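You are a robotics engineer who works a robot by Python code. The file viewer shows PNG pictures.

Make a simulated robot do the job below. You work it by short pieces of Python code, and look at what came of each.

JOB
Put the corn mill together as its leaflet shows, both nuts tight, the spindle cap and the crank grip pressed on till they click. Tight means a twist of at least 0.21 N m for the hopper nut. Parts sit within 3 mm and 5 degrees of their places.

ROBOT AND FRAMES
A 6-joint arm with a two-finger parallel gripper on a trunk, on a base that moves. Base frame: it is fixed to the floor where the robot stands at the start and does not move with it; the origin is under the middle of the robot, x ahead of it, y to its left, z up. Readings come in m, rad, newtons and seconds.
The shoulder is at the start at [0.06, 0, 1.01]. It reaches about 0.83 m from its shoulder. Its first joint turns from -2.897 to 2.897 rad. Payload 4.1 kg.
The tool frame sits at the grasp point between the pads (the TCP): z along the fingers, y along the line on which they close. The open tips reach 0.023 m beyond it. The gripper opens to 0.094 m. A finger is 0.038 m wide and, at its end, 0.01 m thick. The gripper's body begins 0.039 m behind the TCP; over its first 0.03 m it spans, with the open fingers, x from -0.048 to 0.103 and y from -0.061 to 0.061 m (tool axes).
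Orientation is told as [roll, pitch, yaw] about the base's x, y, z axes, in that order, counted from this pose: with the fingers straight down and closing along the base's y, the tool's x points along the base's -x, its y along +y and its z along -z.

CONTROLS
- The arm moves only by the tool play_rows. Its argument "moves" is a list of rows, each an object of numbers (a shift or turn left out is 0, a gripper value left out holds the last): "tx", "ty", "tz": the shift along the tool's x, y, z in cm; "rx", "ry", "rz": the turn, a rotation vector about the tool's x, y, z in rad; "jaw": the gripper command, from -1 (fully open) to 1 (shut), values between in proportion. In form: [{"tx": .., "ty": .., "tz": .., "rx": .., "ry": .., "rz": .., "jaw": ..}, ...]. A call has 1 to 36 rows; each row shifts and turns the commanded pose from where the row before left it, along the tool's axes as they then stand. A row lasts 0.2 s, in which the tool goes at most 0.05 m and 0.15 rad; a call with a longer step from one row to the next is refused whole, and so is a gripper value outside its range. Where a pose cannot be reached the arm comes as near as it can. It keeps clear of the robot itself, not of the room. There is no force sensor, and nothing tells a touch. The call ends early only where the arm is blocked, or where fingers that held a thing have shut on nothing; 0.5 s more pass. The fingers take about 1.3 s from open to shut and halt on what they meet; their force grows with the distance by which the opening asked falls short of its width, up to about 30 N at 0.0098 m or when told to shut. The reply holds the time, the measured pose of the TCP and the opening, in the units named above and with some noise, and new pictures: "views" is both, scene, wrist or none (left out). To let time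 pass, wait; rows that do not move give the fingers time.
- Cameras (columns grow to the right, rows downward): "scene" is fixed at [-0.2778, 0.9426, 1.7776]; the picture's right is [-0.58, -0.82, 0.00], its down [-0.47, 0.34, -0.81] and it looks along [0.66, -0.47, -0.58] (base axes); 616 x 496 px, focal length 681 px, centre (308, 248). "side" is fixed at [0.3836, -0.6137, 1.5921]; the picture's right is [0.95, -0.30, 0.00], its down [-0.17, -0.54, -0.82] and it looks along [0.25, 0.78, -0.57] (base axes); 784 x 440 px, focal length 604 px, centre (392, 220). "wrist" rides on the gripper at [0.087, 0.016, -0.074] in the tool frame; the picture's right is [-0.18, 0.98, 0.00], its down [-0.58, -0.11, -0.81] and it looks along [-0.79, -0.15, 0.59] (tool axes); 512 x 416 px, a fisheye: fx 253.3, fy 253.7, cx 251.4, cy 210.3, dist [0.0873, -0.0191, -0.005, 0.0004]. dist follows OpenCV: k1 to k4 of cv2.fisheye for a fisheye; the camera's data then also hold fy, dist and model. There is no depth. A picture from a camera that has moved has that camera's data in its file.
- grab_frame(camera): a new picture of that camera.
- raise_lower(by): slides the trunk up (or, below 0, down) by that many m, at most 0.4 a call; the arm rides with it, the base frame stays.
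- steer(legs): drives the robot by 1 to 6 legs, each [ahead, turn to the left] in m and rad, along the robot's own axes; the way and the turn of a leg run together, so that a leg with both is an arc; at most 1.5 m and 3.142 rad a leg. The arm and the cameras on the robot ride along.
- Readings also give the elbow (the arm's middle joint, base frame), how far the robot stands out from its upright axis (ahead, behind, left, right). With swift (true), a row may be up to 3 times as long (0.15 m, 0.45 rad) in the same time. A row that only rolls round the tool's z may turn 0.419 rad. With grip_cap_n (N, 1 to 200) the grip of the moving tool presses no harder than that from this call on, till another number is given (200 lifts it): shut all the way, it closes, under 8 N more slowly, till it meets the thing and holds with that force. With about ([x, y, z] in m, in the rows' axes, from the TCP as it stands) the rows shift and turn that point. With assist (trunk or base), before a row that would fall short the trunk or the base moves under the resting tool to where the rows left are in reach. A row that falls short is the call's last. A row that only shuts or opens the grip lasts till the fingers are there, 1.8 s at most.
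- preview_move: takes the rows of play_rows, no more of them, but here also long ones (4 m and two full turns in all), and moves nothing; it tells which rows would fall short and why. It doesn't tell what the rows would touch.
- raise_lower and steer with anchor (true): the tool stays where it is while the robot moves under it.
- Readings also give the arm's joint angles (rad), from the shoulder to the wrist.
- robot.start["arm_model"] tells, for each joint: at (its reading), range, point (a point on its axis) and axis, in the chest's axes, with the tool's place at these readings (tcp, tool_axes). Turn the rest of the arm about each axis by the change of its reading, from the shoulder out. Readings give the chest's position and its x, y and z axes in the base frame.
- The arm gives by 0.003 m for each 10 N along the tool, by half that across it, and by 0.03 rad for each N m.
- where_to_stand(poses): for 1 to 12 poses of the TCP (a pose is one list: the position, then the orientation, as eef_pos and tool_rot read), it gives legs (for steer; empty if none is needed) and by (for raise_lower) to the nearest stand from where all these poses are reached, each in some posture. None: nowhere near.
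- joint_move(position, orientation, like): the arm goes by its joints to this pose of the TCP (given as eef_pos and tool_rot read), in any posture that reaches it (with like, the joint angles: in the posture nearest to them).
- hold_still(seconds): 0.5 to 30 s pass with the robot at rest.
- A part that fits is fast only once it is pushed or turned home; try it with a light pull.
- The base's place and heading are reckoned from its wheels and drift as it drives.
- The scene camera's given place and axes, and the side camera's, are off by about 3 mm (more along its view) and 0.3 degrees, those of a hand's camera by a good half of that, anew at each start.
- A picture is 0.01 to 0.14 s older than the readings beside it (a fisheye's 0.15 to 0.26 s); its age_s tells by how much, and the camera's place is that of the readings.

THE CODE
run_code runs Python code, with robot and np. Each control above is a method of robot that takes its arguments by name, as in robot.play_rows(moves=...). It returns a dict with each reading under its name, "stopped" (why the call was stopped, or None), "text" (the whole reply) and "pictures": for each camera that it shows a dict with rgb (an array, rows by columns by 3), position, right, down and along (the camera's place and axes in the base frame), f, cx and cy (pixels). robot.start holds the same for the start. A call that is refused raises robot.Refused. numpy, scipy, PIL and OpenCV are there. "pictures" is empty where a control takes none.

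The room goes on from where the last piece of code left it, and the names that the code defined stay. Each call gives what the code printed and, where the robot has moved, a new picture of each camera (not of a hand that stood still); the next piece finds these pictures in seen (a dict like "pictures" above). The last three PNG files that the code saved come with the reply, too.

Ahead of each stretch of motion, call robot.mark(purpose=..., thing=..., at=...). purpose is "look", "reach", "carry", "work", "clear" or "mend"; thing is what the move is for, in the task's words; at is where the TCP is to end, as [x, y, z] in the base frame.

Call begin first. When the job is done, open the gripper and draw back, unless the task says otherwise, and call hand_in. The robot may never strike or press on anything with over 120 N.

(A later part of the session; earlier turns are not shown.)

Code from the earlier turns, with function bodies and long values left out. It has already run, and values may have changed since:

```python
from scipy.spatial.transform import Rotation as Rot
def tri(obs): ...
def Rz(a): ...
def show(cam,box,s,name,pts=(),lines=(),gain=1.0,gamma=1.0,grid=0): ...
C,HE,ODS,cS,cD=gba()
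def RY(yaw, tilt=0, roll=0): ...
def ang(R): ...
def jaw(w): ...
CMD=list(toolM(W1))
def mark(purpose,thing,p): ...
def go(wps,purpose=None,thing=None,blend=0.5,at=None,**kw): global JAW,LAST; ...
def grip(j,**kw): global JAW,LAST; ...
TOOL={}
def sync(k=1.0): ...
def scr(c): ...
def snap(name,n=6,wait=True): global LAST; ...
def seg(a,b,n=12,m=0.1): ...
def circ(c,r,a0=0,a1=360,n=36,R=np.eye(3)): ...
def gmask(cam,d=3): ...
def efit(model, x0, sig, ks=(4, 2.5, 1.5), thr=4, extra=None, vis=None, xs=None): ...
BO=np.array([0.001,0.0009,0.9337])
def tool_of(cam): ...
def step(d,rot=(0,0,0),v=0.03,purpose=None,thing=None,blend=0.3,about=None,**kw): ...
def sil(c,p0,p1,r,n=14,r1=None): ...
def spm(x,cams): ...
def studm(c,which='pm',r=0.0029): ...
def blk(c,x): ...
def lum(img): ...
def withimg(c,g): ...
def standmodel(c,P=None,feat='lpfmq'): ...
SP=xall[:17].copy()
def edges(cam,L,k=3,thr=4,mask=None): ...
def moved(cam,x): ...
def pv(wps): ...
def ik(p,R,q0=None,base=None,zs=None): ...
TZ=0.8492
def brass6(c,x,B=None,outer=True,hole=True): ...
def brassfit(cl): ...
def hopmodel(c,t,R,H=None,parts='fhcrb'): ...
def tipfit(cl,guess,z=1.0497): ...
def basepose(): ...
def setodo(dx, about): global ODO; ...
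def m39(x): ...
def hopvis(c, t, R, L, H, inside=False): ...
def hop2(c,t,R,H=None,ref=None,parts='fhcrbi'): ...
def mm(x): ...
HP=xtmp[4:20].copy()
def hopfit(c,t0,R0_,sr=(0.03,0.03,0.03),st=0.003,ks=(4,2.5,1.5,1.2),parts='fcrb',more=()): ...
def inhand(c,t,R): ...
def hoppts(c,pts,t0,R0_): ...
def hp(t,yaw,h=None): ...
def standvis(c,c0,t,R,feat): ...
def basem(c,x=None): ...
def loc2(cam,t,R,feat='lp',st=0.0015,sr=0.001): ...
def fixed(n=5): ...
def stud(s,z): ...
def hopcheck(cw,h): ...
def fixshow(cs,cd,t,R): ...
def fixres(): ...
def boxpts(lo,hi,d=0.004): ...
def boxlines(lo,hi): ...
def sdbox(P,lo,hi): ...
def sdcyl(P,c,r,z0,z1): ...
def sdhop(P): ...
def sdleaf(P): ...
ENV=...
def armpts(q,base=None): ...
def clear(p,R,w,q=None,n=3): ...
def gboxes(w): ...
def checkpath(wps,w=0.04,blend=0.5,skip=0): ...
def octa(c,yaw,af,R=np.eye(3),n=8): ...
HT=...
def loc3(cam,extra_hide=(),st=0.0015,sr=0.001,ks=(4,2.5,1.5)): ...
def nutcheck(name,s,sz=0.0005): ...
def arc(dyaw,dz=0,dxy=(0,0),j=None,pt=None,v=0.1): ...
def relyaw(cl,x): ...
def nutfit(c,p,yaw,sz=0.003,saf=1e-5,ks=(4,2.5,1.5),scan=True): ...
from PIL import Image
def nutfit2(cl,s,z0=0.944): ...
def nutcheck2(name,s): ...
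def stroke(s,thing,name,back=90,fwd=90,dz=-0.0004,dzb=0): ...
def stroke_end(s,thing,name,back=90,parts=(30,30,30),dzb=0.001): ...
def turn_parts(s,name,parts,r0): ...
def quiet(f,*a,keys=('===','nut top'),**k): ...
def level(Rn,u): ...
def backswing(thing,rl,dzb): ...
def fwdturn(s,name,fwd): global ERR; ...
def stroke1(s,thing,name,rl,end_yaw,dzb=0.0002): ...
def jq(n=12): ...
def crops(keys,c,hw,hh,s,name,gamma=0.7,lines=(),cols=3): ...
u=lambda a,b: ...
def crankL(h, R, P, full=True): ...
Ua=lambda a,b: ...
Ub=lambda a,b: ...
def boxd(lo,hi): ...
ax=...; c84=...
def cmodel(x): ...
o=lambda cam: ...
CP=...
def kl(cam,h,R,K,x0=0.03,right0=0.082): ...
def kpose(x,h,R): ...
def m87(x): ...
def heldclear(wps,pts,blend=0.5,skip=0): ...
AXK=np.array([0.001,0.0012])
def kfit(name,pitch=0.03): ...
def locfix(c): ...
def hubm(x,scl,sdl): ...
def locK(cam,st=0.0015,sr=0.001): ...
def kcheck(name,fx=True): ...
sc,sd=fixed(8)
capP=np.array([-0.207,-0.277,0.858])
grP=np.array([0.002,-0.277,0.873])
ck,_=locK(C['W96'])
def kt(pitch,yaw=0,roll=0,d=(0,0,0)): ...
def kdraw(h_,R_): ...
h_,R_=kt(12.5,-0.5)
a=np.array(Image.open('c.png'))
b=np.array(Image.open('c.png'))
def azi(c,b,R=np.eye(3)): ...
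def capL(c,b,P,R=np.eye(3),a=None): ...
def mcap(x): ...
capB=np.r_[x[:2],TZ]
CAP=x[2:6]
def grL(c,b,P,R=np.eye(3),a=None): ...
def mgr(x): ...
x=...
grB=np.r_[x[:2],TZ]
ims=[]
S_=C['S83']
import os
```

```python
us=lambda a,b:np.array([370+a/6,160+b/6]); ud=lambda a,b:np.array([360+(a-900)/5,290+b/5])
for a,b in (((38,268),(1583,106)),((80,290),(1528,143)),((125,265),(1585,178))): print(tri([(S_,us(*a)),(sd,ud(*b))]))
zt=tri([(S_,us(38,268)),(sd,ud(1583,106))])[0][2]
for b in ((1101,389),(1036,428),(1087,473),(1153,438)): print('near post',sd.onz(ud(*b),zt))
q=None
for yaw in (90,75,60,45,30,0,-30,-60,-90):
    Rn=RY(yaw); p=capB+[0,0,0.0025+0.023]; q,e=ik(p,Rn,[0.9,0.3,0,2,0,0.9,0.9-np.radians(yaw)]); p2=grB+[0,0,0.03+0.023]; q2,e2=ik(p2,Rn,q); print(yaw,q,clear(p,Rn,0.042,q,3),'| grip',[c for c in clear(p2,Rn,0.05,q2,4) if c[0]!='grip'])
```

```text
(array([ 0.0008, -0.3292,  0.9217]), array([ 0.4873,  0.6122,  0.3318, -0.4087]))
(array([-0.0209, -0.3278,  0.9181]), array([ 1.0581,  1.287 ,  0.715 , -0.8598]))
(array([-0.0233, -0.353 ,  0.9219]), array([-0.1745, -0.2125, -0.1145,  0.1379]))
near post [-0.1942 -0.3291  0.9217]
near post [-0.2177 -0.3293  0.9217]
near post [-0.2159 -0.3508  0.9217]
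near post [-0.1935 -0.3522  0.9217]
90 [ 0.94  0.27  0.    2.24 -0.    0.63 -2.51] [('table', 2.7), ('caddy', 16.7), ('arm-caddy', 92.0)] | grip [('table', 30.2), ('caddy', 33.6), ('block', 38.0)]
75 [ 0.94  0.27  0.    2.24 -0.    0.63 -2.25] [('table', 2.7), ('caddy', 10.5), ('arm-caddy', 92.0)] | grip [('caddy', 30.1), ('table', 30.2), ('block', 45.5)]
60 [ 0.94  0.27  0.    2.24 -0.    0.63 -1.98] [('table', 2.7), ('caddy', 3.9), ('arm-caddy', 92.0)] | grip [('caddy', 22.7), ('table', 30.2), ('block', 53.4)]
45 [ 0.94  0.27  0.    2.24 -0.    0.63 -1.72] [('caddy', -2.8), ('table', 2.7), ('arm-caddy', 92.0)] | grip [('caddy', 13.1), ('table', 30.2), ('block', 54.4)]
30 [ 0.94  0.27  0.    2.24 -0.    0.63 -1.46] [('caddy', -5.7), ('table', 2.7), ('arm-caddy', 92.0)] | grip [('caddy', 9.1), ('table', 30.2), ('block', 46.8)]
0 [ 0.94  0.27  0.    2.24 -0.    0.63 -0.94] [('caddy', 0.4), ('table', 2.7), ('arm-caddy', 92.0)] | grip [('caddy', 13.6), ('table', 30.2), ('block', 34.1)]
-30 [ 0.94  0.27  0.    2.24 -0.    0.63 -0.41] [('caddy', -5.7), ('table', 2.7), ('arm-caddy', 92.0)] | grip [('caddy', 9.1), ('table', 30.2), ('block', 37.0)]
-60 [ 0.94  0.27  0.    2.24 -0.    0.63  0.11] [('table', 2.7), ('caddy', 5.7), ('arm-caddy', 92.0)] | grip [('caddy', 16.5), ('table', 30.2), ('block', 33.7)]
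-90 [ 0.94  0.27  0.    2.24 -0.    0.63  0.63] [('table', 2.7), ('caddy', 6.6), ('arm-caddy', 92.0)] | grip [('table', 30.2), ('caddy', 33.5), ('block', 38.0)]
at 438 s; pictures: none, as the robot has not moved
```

```python
ENV['caddy']=lambda P:sdbox(P,[-0.22,-0.57,0.8],[0.004,-0.3275,0.9225])
sync(1.0); p0=CMD[0]; Rc=RY(88); pK=capB+[0,0,0.0025+0.023]-Rc@[0,-0.0004,0]
WP=[(p0+[0,0.002,0.045],RY(90,-46),0.1,jaw(0.044)),((-0.07,-0.10,1.115),RY(89,-25),0.2),((-0.18,-0.235,1.02),RY(88,-2),0.22),(pK+[0,0.012,0.075],Rc,0.18),(pK+[0,0.006,0.048],Rc,0.1)]
if checkpath(WP,0.045,0.5,skip=2)>15:
    go(WP,'reach','spindle cap',blend=0.5,at=pK)
    cw=snap('W97',6); sc,sd=fixed(10); C['S97']=sc; C['D97']=sd
    x=efit(lambda x:capL(cw,x,CAP,a=azi(cw,capB)),capB,[.003,.003,.0005],ks=(4,2.5,1.5)); print(x*1000,capB*1000,efit.info['n'],efit.info['rms'])
    crops([cw],capB+[0,0,0.01],60,50,7,'a.png',0.8,lines=[l for c,l in capL(cw,x,CAP)],cols=1)
    crops([sd,sc],np.r_[0,-0.04,1.03],40,36,11,'b.png',0.7,cols=2)
```

```text
16 rows; q [ 0.93  0.14  0.    2.23 -0.    0.77 -2.46] 0.0 [('spindle', (34.0, 2)), ('caddy', (35.1, 15)), ('hop', (37.7, 2)), ('table', (50.7, 15))]
tool [-0.2071 -0.2727  0.9233] [88.07 -0.19 -0.03] err mm [-0.41 -1.1   0.55] deg [-0.19 -0.03  0.07] spread [-1.9 -0.1  0.7 -0.7 -0.   1. ]
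  stopped None grip 0.0454 q [0.934, 0.136, 0.0, 2.229, -0.002, 0.773, -2.464] trunk [-0.44, 0.15] t 441.9
tool [-0.207  -0.2727  0.9237] [88.06 -0.24 -0.05] err mm [-0.34 -1.06  0.97] deg [-0.24 -0.04  0.06] spread [-1.9 -0.1  0.8 -0.8 -0.2  1.4]
[-206.321  -276.6666  849.1886] [-206.2907 -277.6178  849.2   ] 50 0.23243638129457989
at 442 s; pictures: scene, wrist, side, a.png, b.png
```

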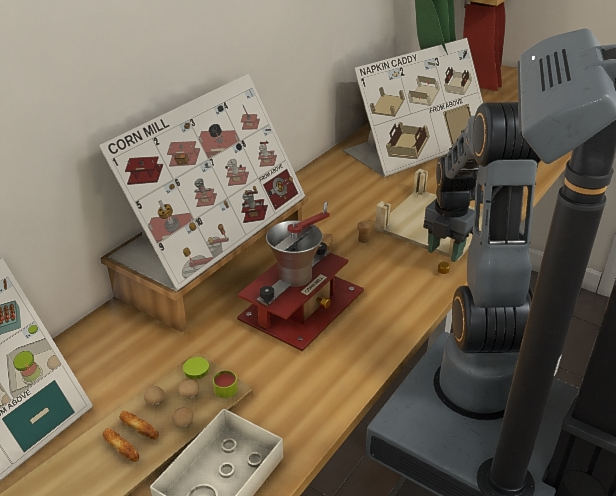

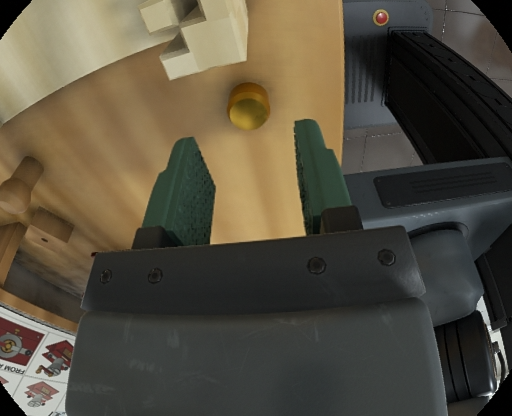

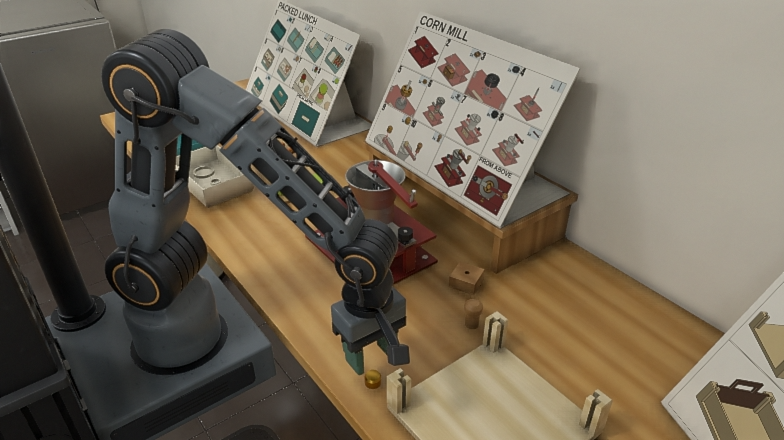

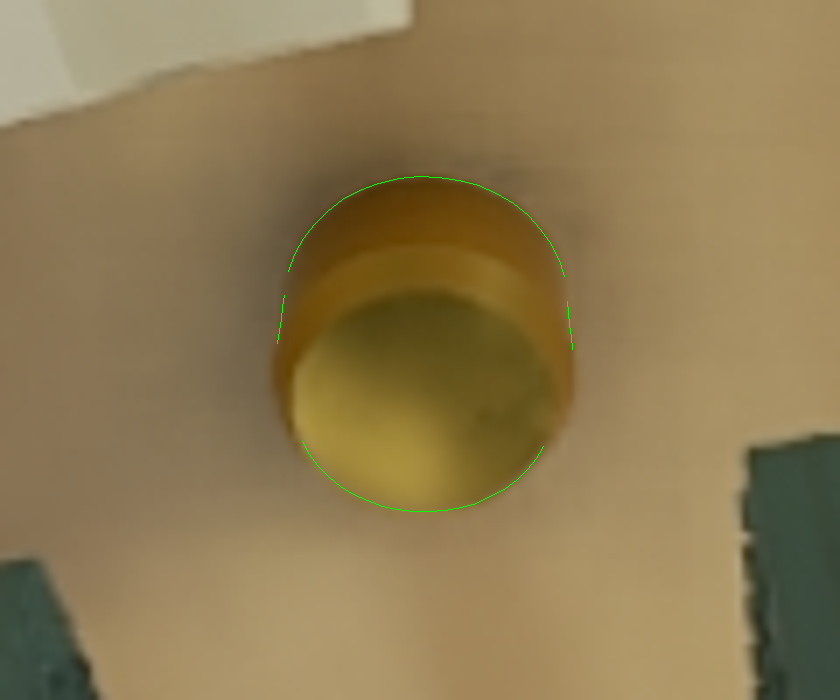

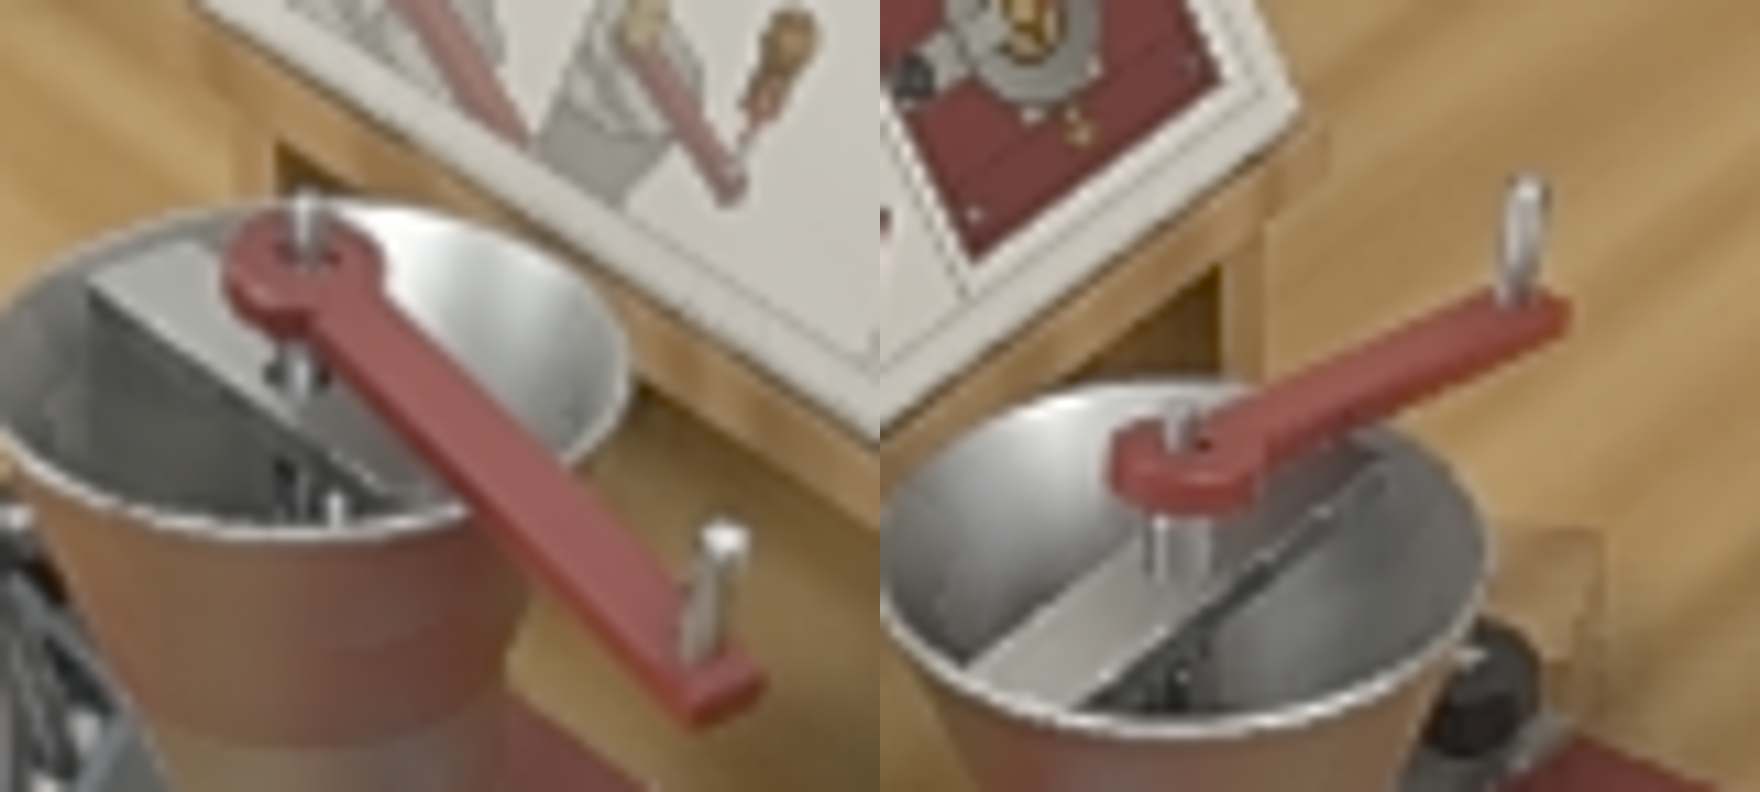

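```python
capB=np.r_[x[:2],TZ]
def kfix(x,sc,sd,cap=False):
    h_,R_=kt(np.degrees(x[0]),np.degrees(x[1]),np.degrees(x[2]),x[3:6]); T=lambda *p:h_+R_@np.array(p); w=0.0079; o=[]
    for c in (sc,sd):
        o+=[(c,seg(T(0.03,w,0),T(0.1,w,0),16,0)),(c,seg(T(0.02,-w,-0.008),T(0.115,-w,-0.008),18,0))]
        a=azi(c,h_,R_); o+=[(c,circ(T(0,0,-0.008),0.0141,a-80,a+(70 if c is sc else -15),10,R_))]
    o+=[(sd,seg(T(0.118,-w,-0.008),T(0.118,w,-0.008),5)),(sc,seg(T(0.118,-w,0),T(0.118,-w,-0.008),3,0.25))]
    if not cap: a=azi(sd,h_,R_); o+=[(sd,circ(h_,0.0141,a-160,a-95,6,R_)),(sd,circ(h_,0.0141,a+95,a+160,6,R_))]
    return o
xk=efit(lambda x:kfix(x,sc,sd),[np.radians(13.5),0,0,0,0,0.001],[.1,.05,.03,.001,.001,.003],ks=(2,1.5,1.5)); print('crank pitch,yaw,roll',np.degrees(xk[:3]),'pivot shift',xk[3:]*1000,efit.info['n'],efit.info['rms'])
print('post corner',cw.onz(np.array([170,80.]),0.922),cw.onz(np.array([247,60.]),0.922))
sync(1.0); pK=capB+[0,0,0.003+0.023]-Rc@[0,-0.0004,0]
WP=[(pK+[0,0,0.022],Rc,0.07),(pK,Rc,0.045)]
if checkpath(WP,0.045,0.3)>2:
    go(WP,blend=0.3); grip(1); cw=snap('W98',6); t,R=TOOL['W98']; print('cap bottom in tool',R.T@(capB-t))
```

```text
crank pitch,yaw,roll [12.7937  0.2076 -6.0898] pivot shift [ 0.2649 -0.4159  0.1667] 97 0.25778517744281176
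post corner [-0.1937 -0.3294  0.922 ] [-0.2185 -0.3295  0.922 ]
6 rows; q [ 0.94  0.27  0.    2.25 -0.    0.63 -2.47] 0.0 [('table', (3.2, 5)), ('caddy', (14.7, 5)), ('arm-caddy', (87.4, 5))]
tool [-0.207  -0.2777  0.8762] [88.09 -0.22 -0.05] err mm [-0.31 -1.09  1.04] deg [-0.22 -0.04  0.09] spread [-1.   0.5  0.2 -0.   0.6  0.4]
  stopped None grip 0.0454 q [0.941, 0.262, 0.0, 2.246, -0.003, 0.63, -2.47] trunk [-0.44, 0.15] t 444.0
tool [-0.2071 -0.2777  0.8762] [88.07 -0.21 -0.09] err mm [-0.35 -1.06  0.96] deg [-0.21 -0.08  0.07] spread [-1.   0.4  0.2  0.1  0.7  0.5]
  stopped None grip 0.0253 q [0.941, 0.262, 0.0, 2.246, -0.002, 0.63, -2.47] trunk [-0.44, 0.15] t 445.1
tool [-0.2071 -0.2777  0.8762] [88.09 -0.21 -0.08] err mm [-0.38 -1.08  0.96] deg [-0.22 -0.07  0.09] spread [-1.   0.4  0.2  0.1  0.6  0.5]
cap bottom in tool [-0.0012 -0.0007  0.027 ]
at 446 s; pictures: scene, wrist, side
```

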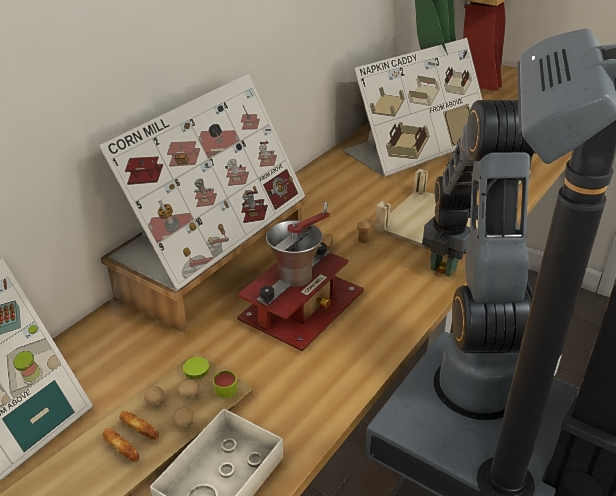

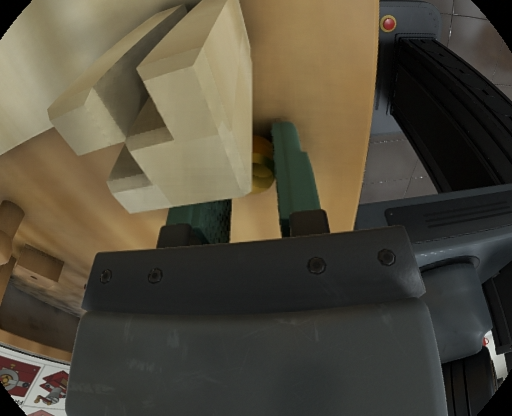

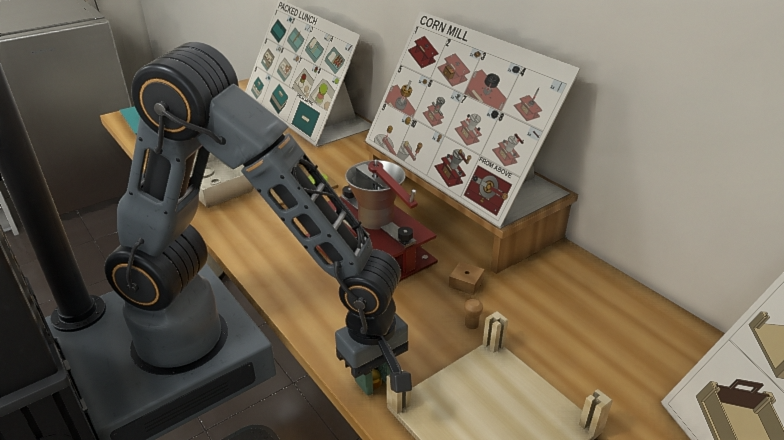

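```python
cb=np.array([-0.0012,-0.0004,0.027]); t,R=TOOL['W98']; RcT=R.T.copy()   # cap axes in tool
sync(1.0); p0=CMD[0]
Rf=level(RY(0),RcT[:,2]); ph=np.r_[AXK,1.049+0.007]-Rf@cb; print(ph,ang(Rf))
ENV['crank']=lambda P:sdbox(P,[-0.014,-0.125,1.0],[0.016,0.016,1.045])
WP=[(p0+[0,0.003,0.05],None,0.1),((-0.17,-0.21,1.04),RY(60),0.22),((-0.07,-0.07,1.11),RY(20),0.22),(ph+[-0.008,-0.008,0.022],Rf,0.16),(ph+[0,0,0.008],Rf,0.06),(ph,Rf,0.03)]
if checkpath(WP,0.026,0.5,skip=1)>12 and heldclear(WP,cb+boxpts([-.013,-.013,-.018],[.013,.013,0]),0.5,skip=1)>5:
    go(WP,'carry','spindle cap',blend=0.5,at=ph-[0,0,0.0185])
    cw=snap('W99',8); t,R=TOOL['W99']
    show(cw,(170,40,350,240),5,'a.png',lines=[l for c,l in capL(cw,t+R@cb,CAP,R@RcT)]+[circ(np.r_[AXK,1.049],0.003)],gamma=0.7)
```

```text
[-0.0001  0.0016  1.083 ] [-0.   -0.21 -0.08]
19 rows; q [ 0.    0.13  0.    1.71 -0.    1.3   0.  ] 0.0 [('spindle', (10.9, 18)), ('hop', (11.9, 18)), ('crank', (14.9, 18)), ('table', (20.0, 1)), ('caddy', (24.8, 1))]
at 446 s; pictures: none, as the robot has not moved
```

```python
if heldclear(WP,cb+boxpts([-.013,-.013,-.018],[.013,.013,0]),0.5,skip=1)>5:
    go(WP,'carry','spindle cap',blend=0.5,at=ph-[0,0,0.0185])
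    cw=snap('W99',8); t,R=TOOL['W99']
    show(cw,(170,40,350,240),5,'a.png',lines=[l for c,l in capL(cw,t+R@cb,CAP,R@RcT)]+[circ(np.r_[AXK,1.049],0.003)],gamma=0.7)
```

```text
held [('hop', (6.0, 18)), ('spindle', (6.0, 18)), ('crank', (10.9, 18)), ('table', (16.0, 1)), ('caddy', (38.4, 1))]
tool [0.0013 0.0004 1.0826] [ 0.06 -0.39  0.17] err mm [ 1.43 -1.27 -0.38] deg [0.25 0.17 0.06] spread [-0.2 -0.7  1.7  0.1  0.9  1.9]
  stopped None grip 0.0253 q [0.005, 0.14, 0.0, 1.7, 0.003, 1.309, -0.002] trunk [-0.44, 0.15] t 449.8
tool [0.0014 0.0004 1.0825] [ 0.07 -0.4   0.16] err mm [ 1.45 -1.2  -0.53] deg [0.24 0.18 0.07] spread [-0.2 -0.7  1.7  0.1  0.8  2.1]
at 450 s; pictures: scene, wrist, side, a.png
```

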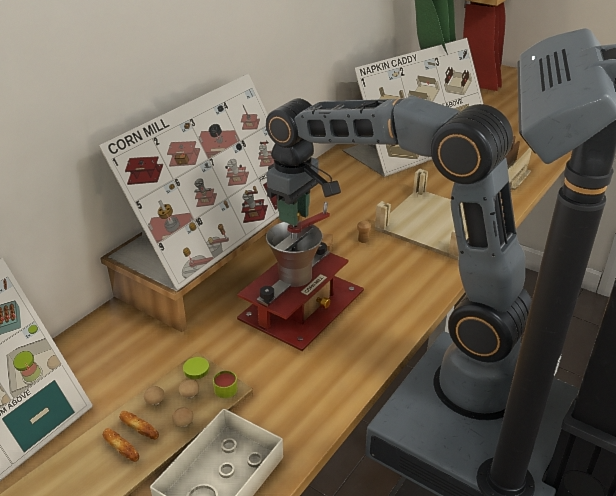

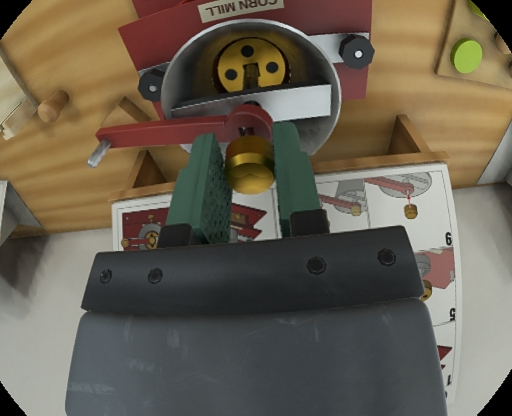

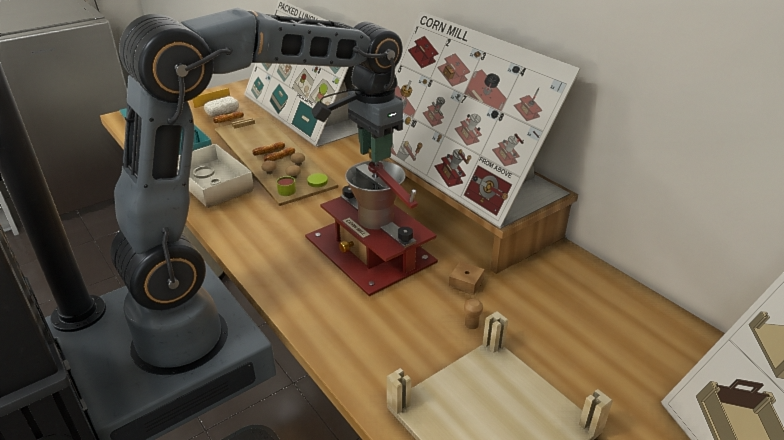

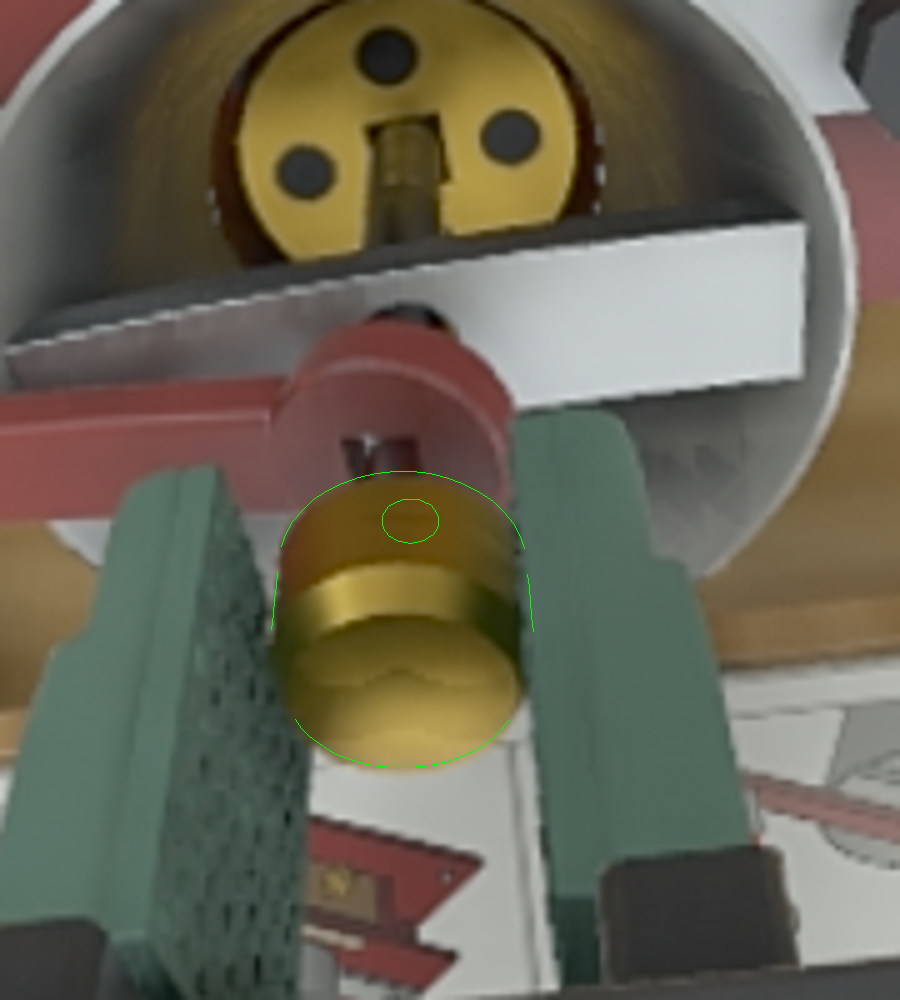

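```python
def locC(cam,st=0.0015,sr=0.001):
    T=lambda *p:HT+np.array(p)
    Ls=[seg(T(-HP[11],-0.045,HP[9]),T(-HP[11],0.045,HP[9]),30,0),seg(T(-HP[11],HP[13],HP[9]),T(HP[11],HP[13],HP[9]),8),seg(T(HP[11],0.036,HP[9]),T(HP[11],0.047,HP[9]),5,0),circ(T(0,0,HP[8]-0.0005),0.0555,95,255,40)]
    Ls+=[seg(T(-0.055,s*SP[2],0),T(-0.02,s*SP[2],0),8,0) for s in (1,-1)]+[seg(T(0.03,SP[2],0),T(0.055,SP[2],0),6,0)]+[seg(T(-SP[1],s*0.045,0),T(-SP[1],s*0.108,0),10,0) for s in (1,-1)]
    x=efit(lambda x:(lambda c:[(c,L) for L in Ls])(moved(cam,x)),np.zeros(6),[st]*3+[sr]*3,ks=(3,2,1.5)); print('  locC',(x*1000).round(2),'n',efit.info['n'],'rms',round(efit.info['rms'],2),(efit.info['sd'][:3]*1000).round(2)); return moved(cam,x),Ls
def capin(c,b,R_,a):
    r,h1,r2,h2=CAP; u=R_[:,2]
    return [(c,circ(b,r,a-65,a+65,20,R_)),(c,circ(b+u*h2,r2,a+110,a+250,20,R_)),(c,circ(b+u*h1,r,a-50,a+50,14,R_)),(c,circ(b+u*h2,r2,a-50,a+50,12,R_))]
def capfit(name,sz=0.001,sp=0.03):
    c=C[name]; t,R=TOOL[name]; a=azi(c,t+R@cb,R@RcT)
    f=lambda x:capin(c,t+R@(cb+x[:3]),R@Rot.from_rotvec([0,x[3],0]).as_matrix()@RcT,a)
    x=efit(f,np.zeros(4),[.001,.001,sz,sp],ks=(3,2,1.5)); print('  cap in hand',(x[:3]*1000).round(2),'pitch',np.degrees(x[3]).round(2),efit.info['n'],round(efit.info['rms'],2),(efit.info['sd']*1000).round(2)); return x
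cl,Ls=locC(cw); capfit('W99',0.002); x=capfit('W99',0.0005,0.002)
t,R=tool_of(cl); b=t+R@(cb+x[:3]); print('cap bottom - axis',((b[:2]-BO[:2])*1000).round(2),b[2])
c2=loc3(cw,[(np.r_[0.001,y,1.035+0.22*y],0.016) for y in np.arange(-0.12,0.01,0.01)]+[(b,0.02)]); t2,R2=tool_of(c2); print(((t2+R2@(cb+x[:3]))[:2]-BO[:2])*1000)
show(cl,(215,55,285,150),11,'a.png',lines=[circ(ax(1.0153),0.0065),circ(ax(1.039),0.003),circ(ax(1.049),0.003)]+[l for _,l in sil(cl,ax(0.955),ax(1.0),0.006)],gamma=0.7)
sc,sd=fixed(8); crops([sd,sc],np.r_[0,0,1.045],20,20,20,'b.png',0.7,cols=2,lines=[circ(ax(1.049),0.003),circ(b,CAP[0])])
```

```text
locC [ 1.51 -0.18 -1.14  0.13 -0.22  0.74] n 106 rms 0.28 [0.14 0.15 0.14]
  cap in hand [-0.04 -0.08 -0.64] pitch 0.28 57 0.17 [0.22 0.08 0.24 4.6 ]
  cap in hand [-0.23 -0.12 -0.5 ] pitch 0.04 57 0.18 [0.19 0.07 0.22 1.84]
cap bottom - axis [ 3.15 -1.01] 1.0548370417725295
loc [ 0.82 -0.35 -0.44  0.28 -0.51  1.96] n 115 rms 0.26 [0.2  0.2  0.16]
[ 2.5102 -1.0577]
at 450 s; pictures: a.png, b.png
```

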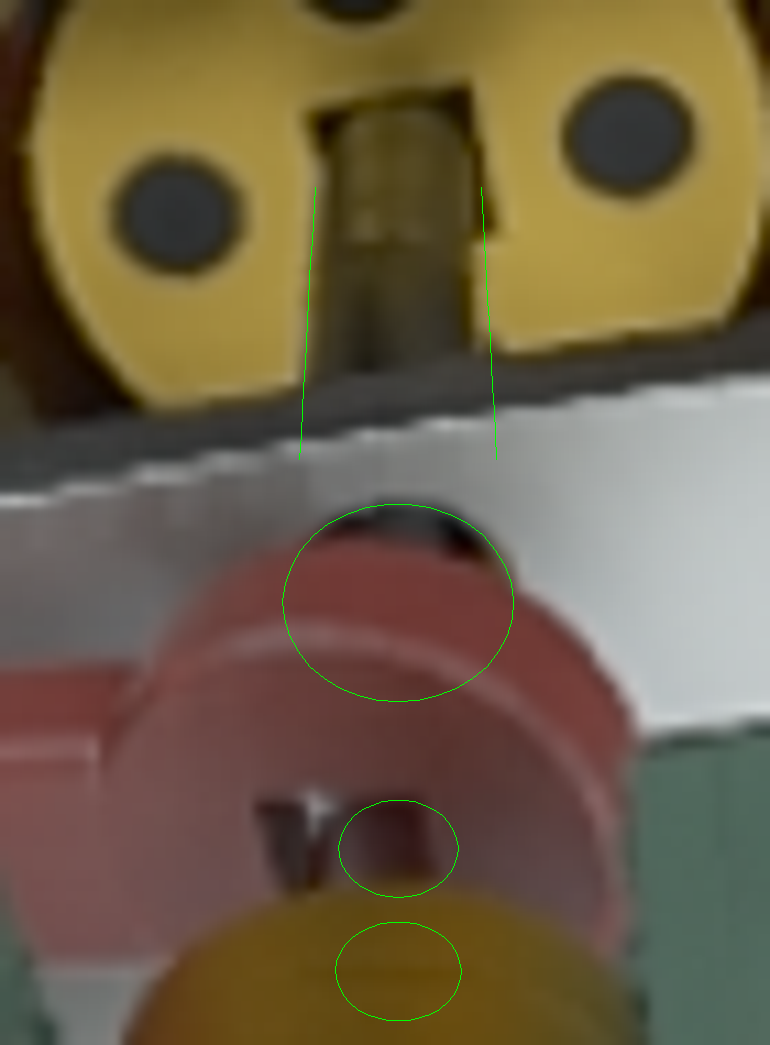

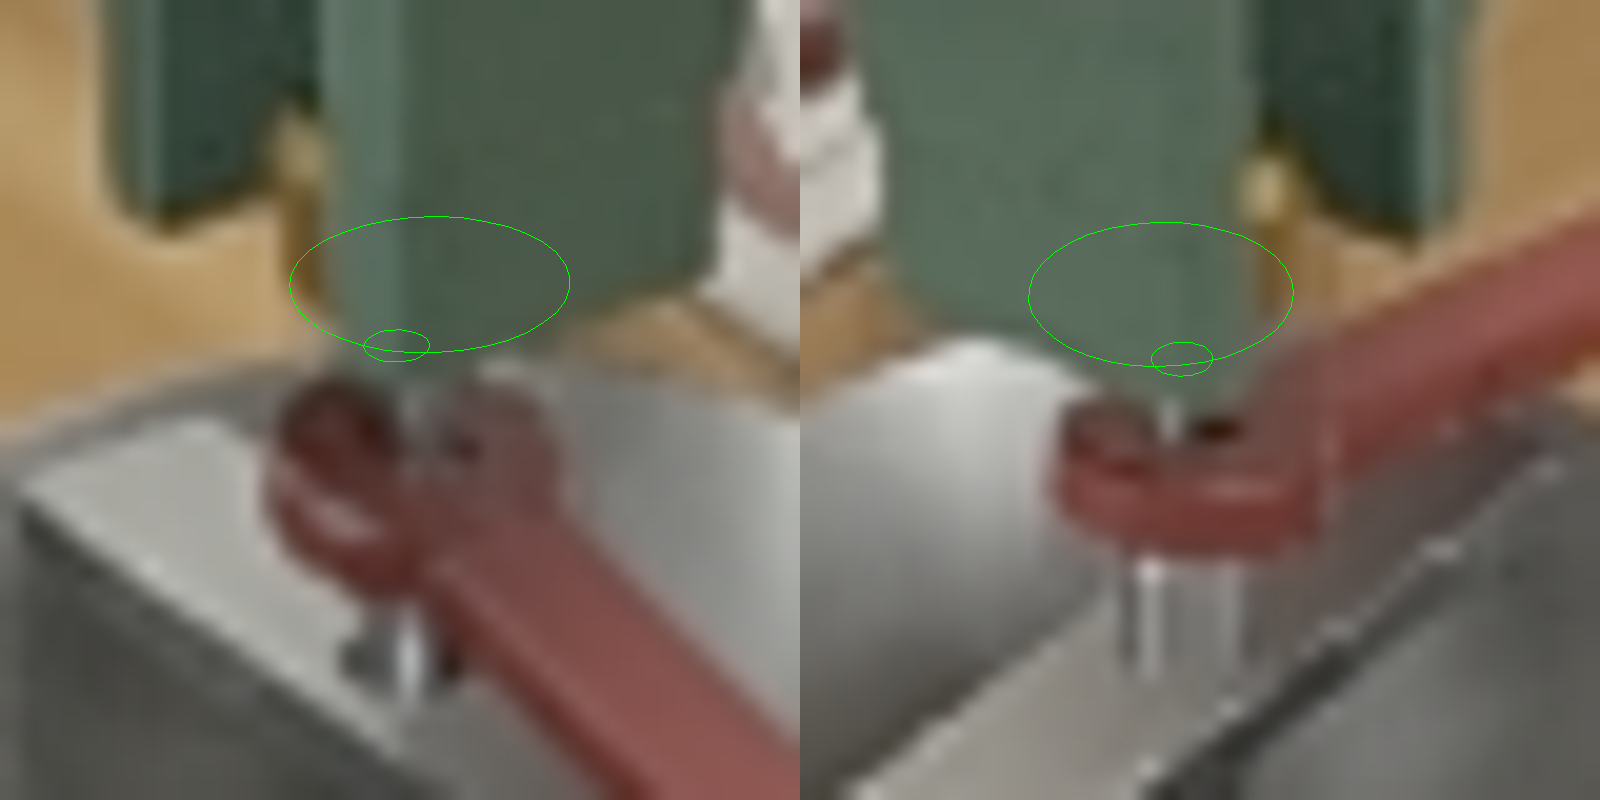

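```python
cb=cb+x[:3]; TIPxy=BO[:2]+[0,-0.0007]
def capcheck(name,pic=True):
    cw=snap(name,6); cl,_=locC(cw); x=capfit(name,0.003,0.05); t,R=tool_of(cl); b=t+R@(cb+x[:3]); b0=t+R@cb
    print('  cap-tip',((b[:2]-TIPxy)*1000).round(2),'bottom z',round(b[2]*1000,2),'(rigid',((b0[:2]-TIPxy)*1000).round(2),round(b0[2]*1000,2),') z lag',round((t[2]-CMD[0][2])*1000,2))
    if pic:
        sc,sd=fixed(8); C['S'+name]=sc; C['D'+name]=sd; crops([sd,sc],np.r_[0,-0.04,1.04],40,32,11,'b.png',0.7,cols=2); show(cl,(70,70,350,220),5,'a.png',gamma=0.7)
    return cl,b
step([-0.0027,0.0003,-0.004],(-0.2,-0.15,0),v=0.01,about=CMD[1]@cb)
cl,b=capcheck('W100',False)
```

```text
tool [-0.0013  0.0011  1.0788] [ 0.03 -0.38  0.16] err mm [ 1.6  -0.96 -0.19] deg [0.44 0.32 0.03] spread [-0.2 -2.1 -1.5  0.1 -0.5 -0.6]
  stopped None grip 0.0253 q [0.005, 0.134, 0.0, 1.723, 0.003, 1.292, -0.003] trunk [-0.44, 0.15] t 451.5
tool [-0.0013  0.0009  1.0787] [-0.   -0.39  0.16] err mm [ 1.6  -1.14 -0.27] deg [ 0.44  0.32 -0.  ] spread [-0.3 -2.1 -1.6  0.4 -1.2 -0.5]
  locC [ 1.44 -1.01 -2.54  0.1   0.25  0.63] n 108 rms 0.3 [0.13 0.15 0.14]
  cap in hand [ 0.2   0.08 -0.06] pitch 0.51 56 0.21 [0.24 0.08 0.26 4.86]
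  cap-tip [ 0.22 -0.62] bottom z 1049.72 (rigid [ 0.41 -0.7 ] 1049.66 ) z lag -2.82
at 452 s; pictures: scene, wrist, side
```

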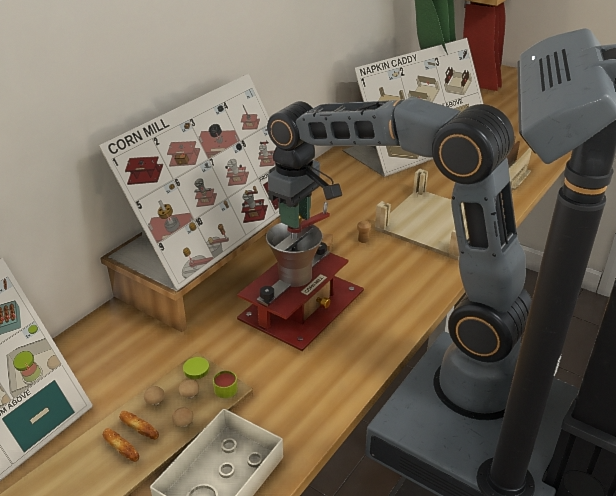

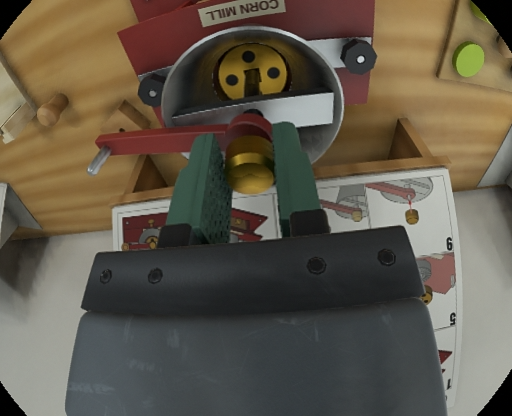

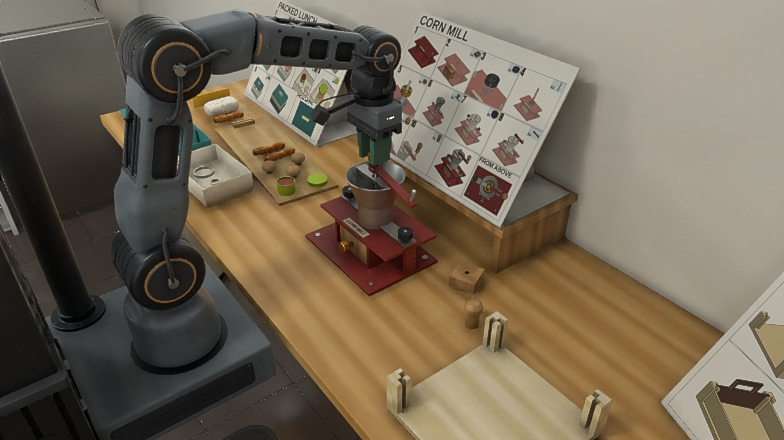

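```python
p0=CMD[0]
go([(p0+[-0.0001,0.0005,-0.0008],None,0.006),(p0+[-0.0001,0.0006,-0.006],None,0.008)],blend=0.3)
cl,b=capcheck('W101')
```

```text
tool [-0.002   0.0012  1.0752] [ 0.   -0.05  0.11] err mm [ 0.94 -1.41  2.16] deg [ 0.39 -0.02  0.  ] spread [-1.2 -0.4 -1.9 -0.8  0.8 -0.3]
  stopped None grip 0.0253 q [0.002, 0.131, 0.0, 1.737, 0.002, 1.276, 0.002] trunk [-0.44, 0.15] t 453.3
tool [-0.0019  0.0013  1.0753] [ 0.   -0.01  0.11] err mm [ 1.08 -1.35  2.33] deg [ 0.39 -0.06  0.01] spread [-1.1 -0.5 -1.8 -0.4  0.9  0.4]
  locC [ 1.21  0.12 -1.75  0.15  0.26  0.52] n 111 rms 0.3 [0.13 0.14 0.14]
  cap in hand [ 0.25  0.07 -0.15] pitch 0.39 56 0.19 [0.23 0.08 0.24 4.67]
  cap-tip [-0.52  0.86] bottom z 1047.2 (rigid [-0.27  0.79] 1047.05 ) z lag 0.55
at 454 s; pictures: scene, wrist, side, b.png, a.png
```

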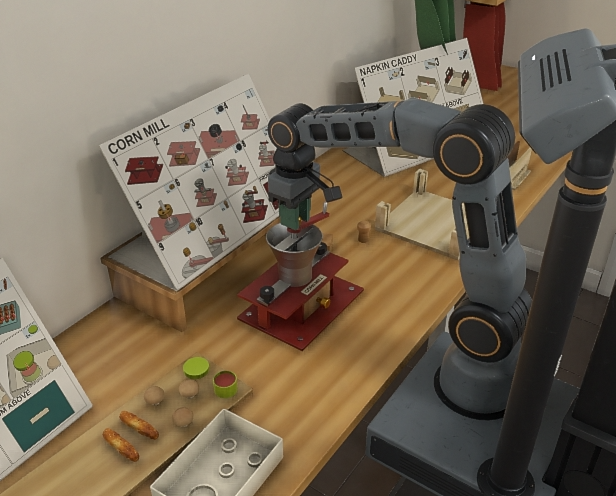

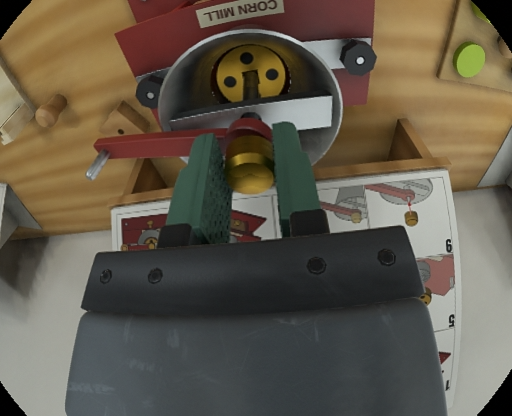

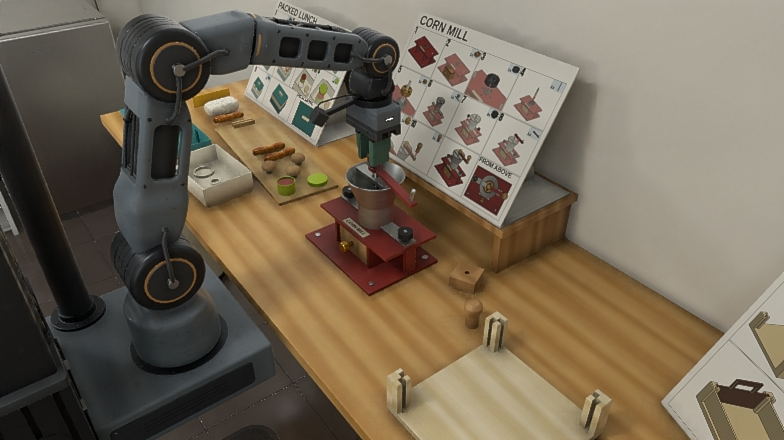

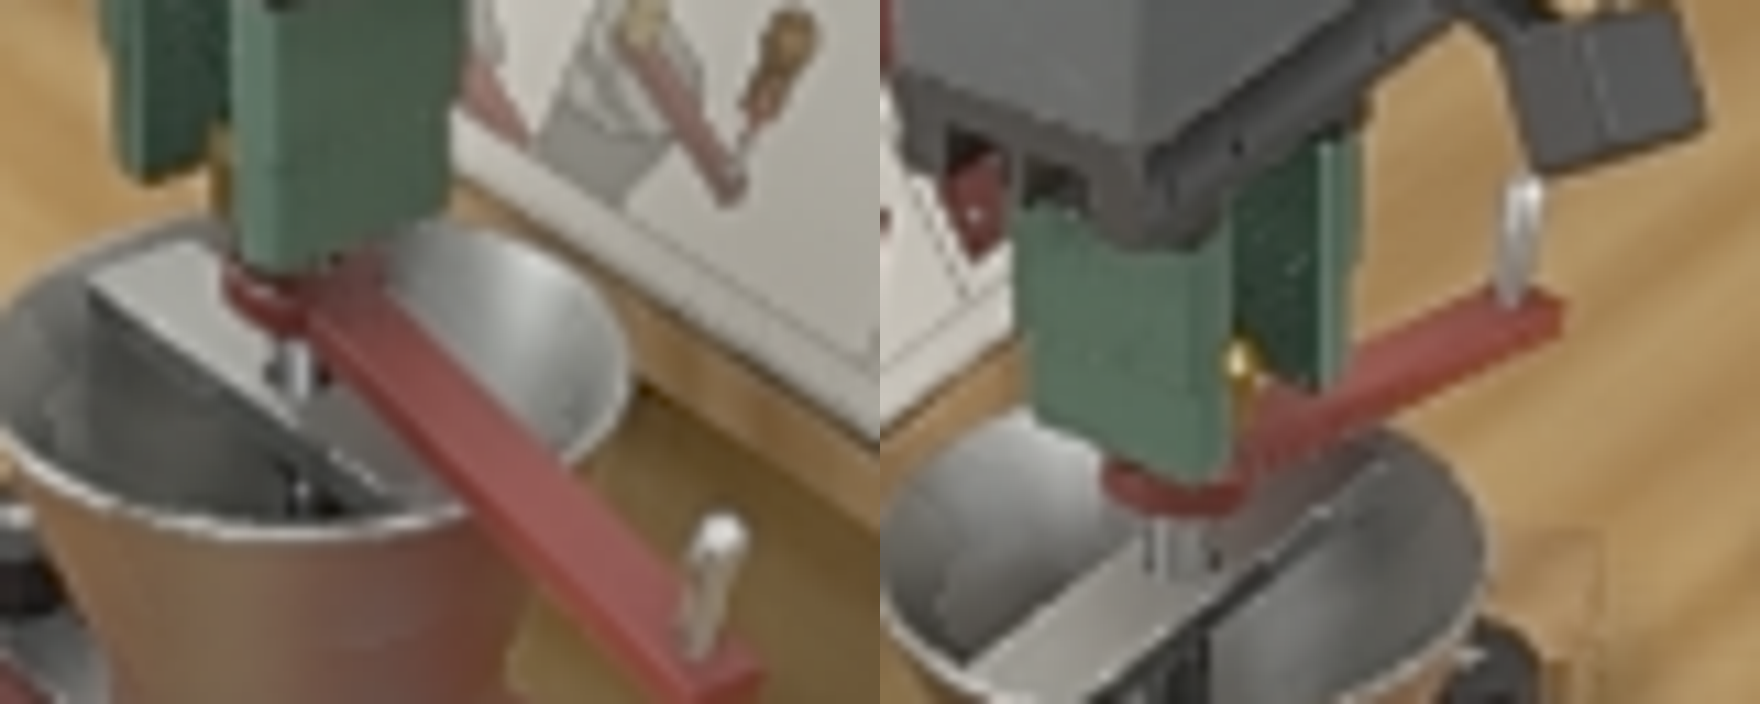

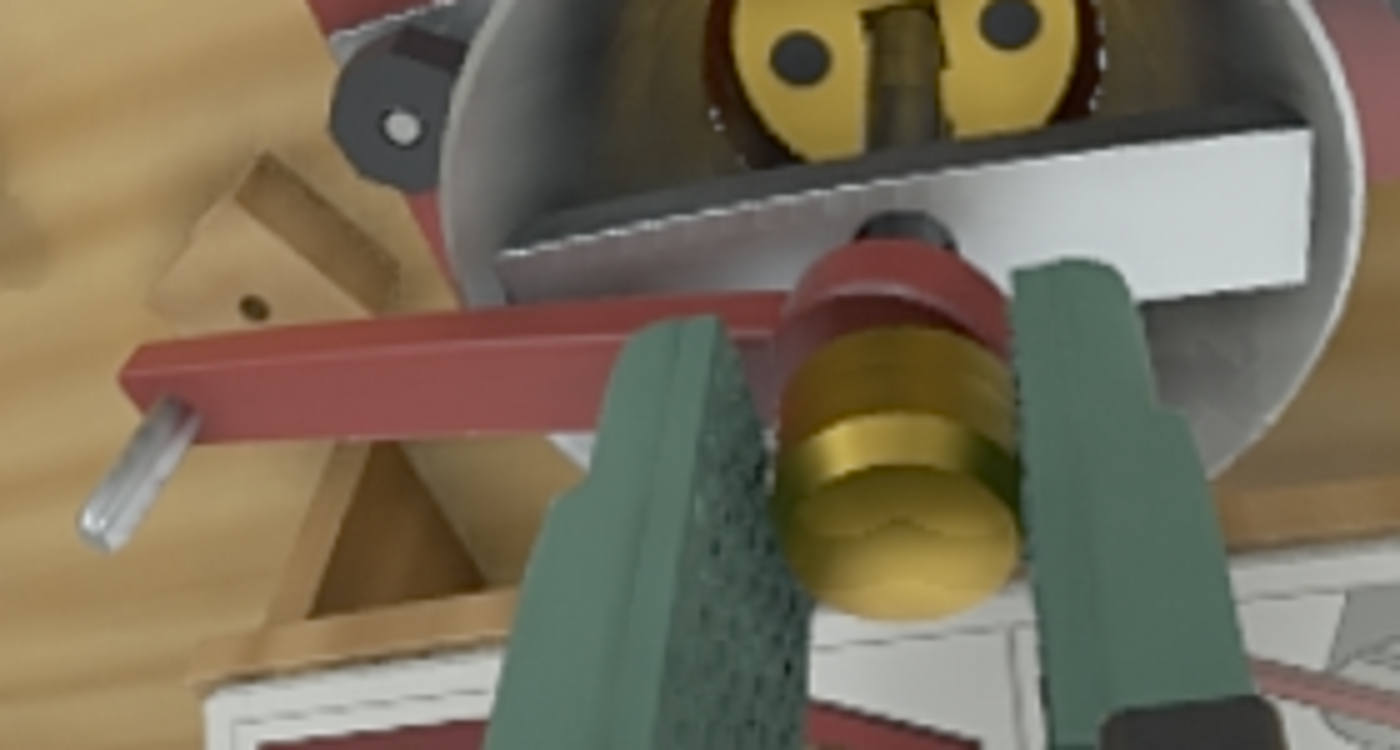

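```python
def kw_(x,c,sc=None,sd=None,top=True):
    h_,R_=kt(np.degrees(x[0]),np.degrees(x[1]),np.degrees(x[2]),x[3:6]); T=lambda *p:h_+R_@np.array(p); w=0.0079
    o=[(c,circ(T(0,0,-0.008),0.0142,-150,-55,16,R_)),(c,circ(T(0,0,-0.0003),0.0139,-150,-55,16,R_)),(c,seg(T(0.018,-w,-0.008),T(0.114,-w,-0.008),26,0)),(c,seg(T(0.05,w,0),T(0.1,w,0),14,0)),(c,seg(T(0.118,-w,-0.008),T(0.118,-w,0),4,0.2)),(c,seg(T(0.045,-w+0.0003,-0.0003),T(0.11,-w+0.0003,-0.0003),14,0))]
    o+=sil(c,T(0.1093,0,0.009),T(0.1093,0,0.021),0.0039,7)
    return o
CLc={}
for k in ('W99','W100','W101'):
    c,_=locC(C[k]); CLc[k]=c
    x=efit(lambda x:kw_(x,c),[np.radians(12.8),np.radians(0.5),0,0,-0.0003,0.0],[.03,.05,.02,.002,.002,.0003],ks=(3,2,1.5)); print(k,'crank pitch,yaw,roll',np.degrees(x[:3]).round(2),'pivot shift',(x[3:]*1000).round(2),efit.info['n'],round(efit.info['rms'],2))
    xs=efit(lambda s:sil(c,ax(0.972)+[0,s[0],0],ax(0.992)+[0,s[0],0],s[1],8),[0,0.0052],[.002,.001],ks=(2,1.5)); print('   shaft y',xs*1000)
ims=[]
for k in ('W99','W100','W101'):
    crops([CLc[k]],ax(1.03),32,40,9,'a.png',0.55,cols=1); ims.append(np.array(Image.open('a.png')))
Image.fromarray(np.hstack(ims)).save('a.png')
show(c,(70,70,350,220),5,'b.png',lines=[l for _,l in kw_(x,c)],gamma=0.7)
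# tip height from earlier pictures
c46=loc3(C['W46']); c78=loc3(C['W78_1'],[(stud(-1,0.943),0.018)])
crops([c84,C['W46'],C['W45'],C['W47']],ax(1.04),25,25,9,'c.png',0.8,cols=4,lines=[circ(ax(1.049),0.0022),circ(ax(1.037),0.003)])
```

```text
locC [ 1.51 -0.18 -1.14  0.13 -0.22  0.74] n 106 rms 0.28 [0.14 0.15 0.14]
W99 crank pitch,yaw,roll [13.47  0.85 -0.82] pivot shift [ 0.54 -1.15 -0.05] 82 0.34
   shaft y [-0.4629  5.5621]
  locC [ 1.44 -1.01 -2.54  0.1   0.25  0.63] n 108 rms 0.3 [0.13 0.15 0.14]
W100 crank pitch,yaw,roll [14.27  0.35 -1.48] pivot shift [ 1.18 -0.97  0.01] 98 0.41
   shaft y [-0.4612  5.4936]
  locC [ 1.21  0.12 -1.75  0.15  0.26  0.52] n 111 rms 0.3 [0.13 0.14 0.14]
W101 crank pitch,yaw,roll [14.33  0.45 -1.42] pivot shift [ 1.52 -0.02  0.06] 94 0.42
   shaft y [0.2314 5.5335]
loc [ 0.24  0.23 -0.96  0.52  0.14  0.03] n 80 rms 0.18 [0.19 0.21 0.25]
loc [ 0.51 -0.73 -0.46 -0.68  0.08  0.89] n 112 rms 0.27 [0.1  0.13 0.09]
at 454 s; pictures: a.png, b.png, c.png
```

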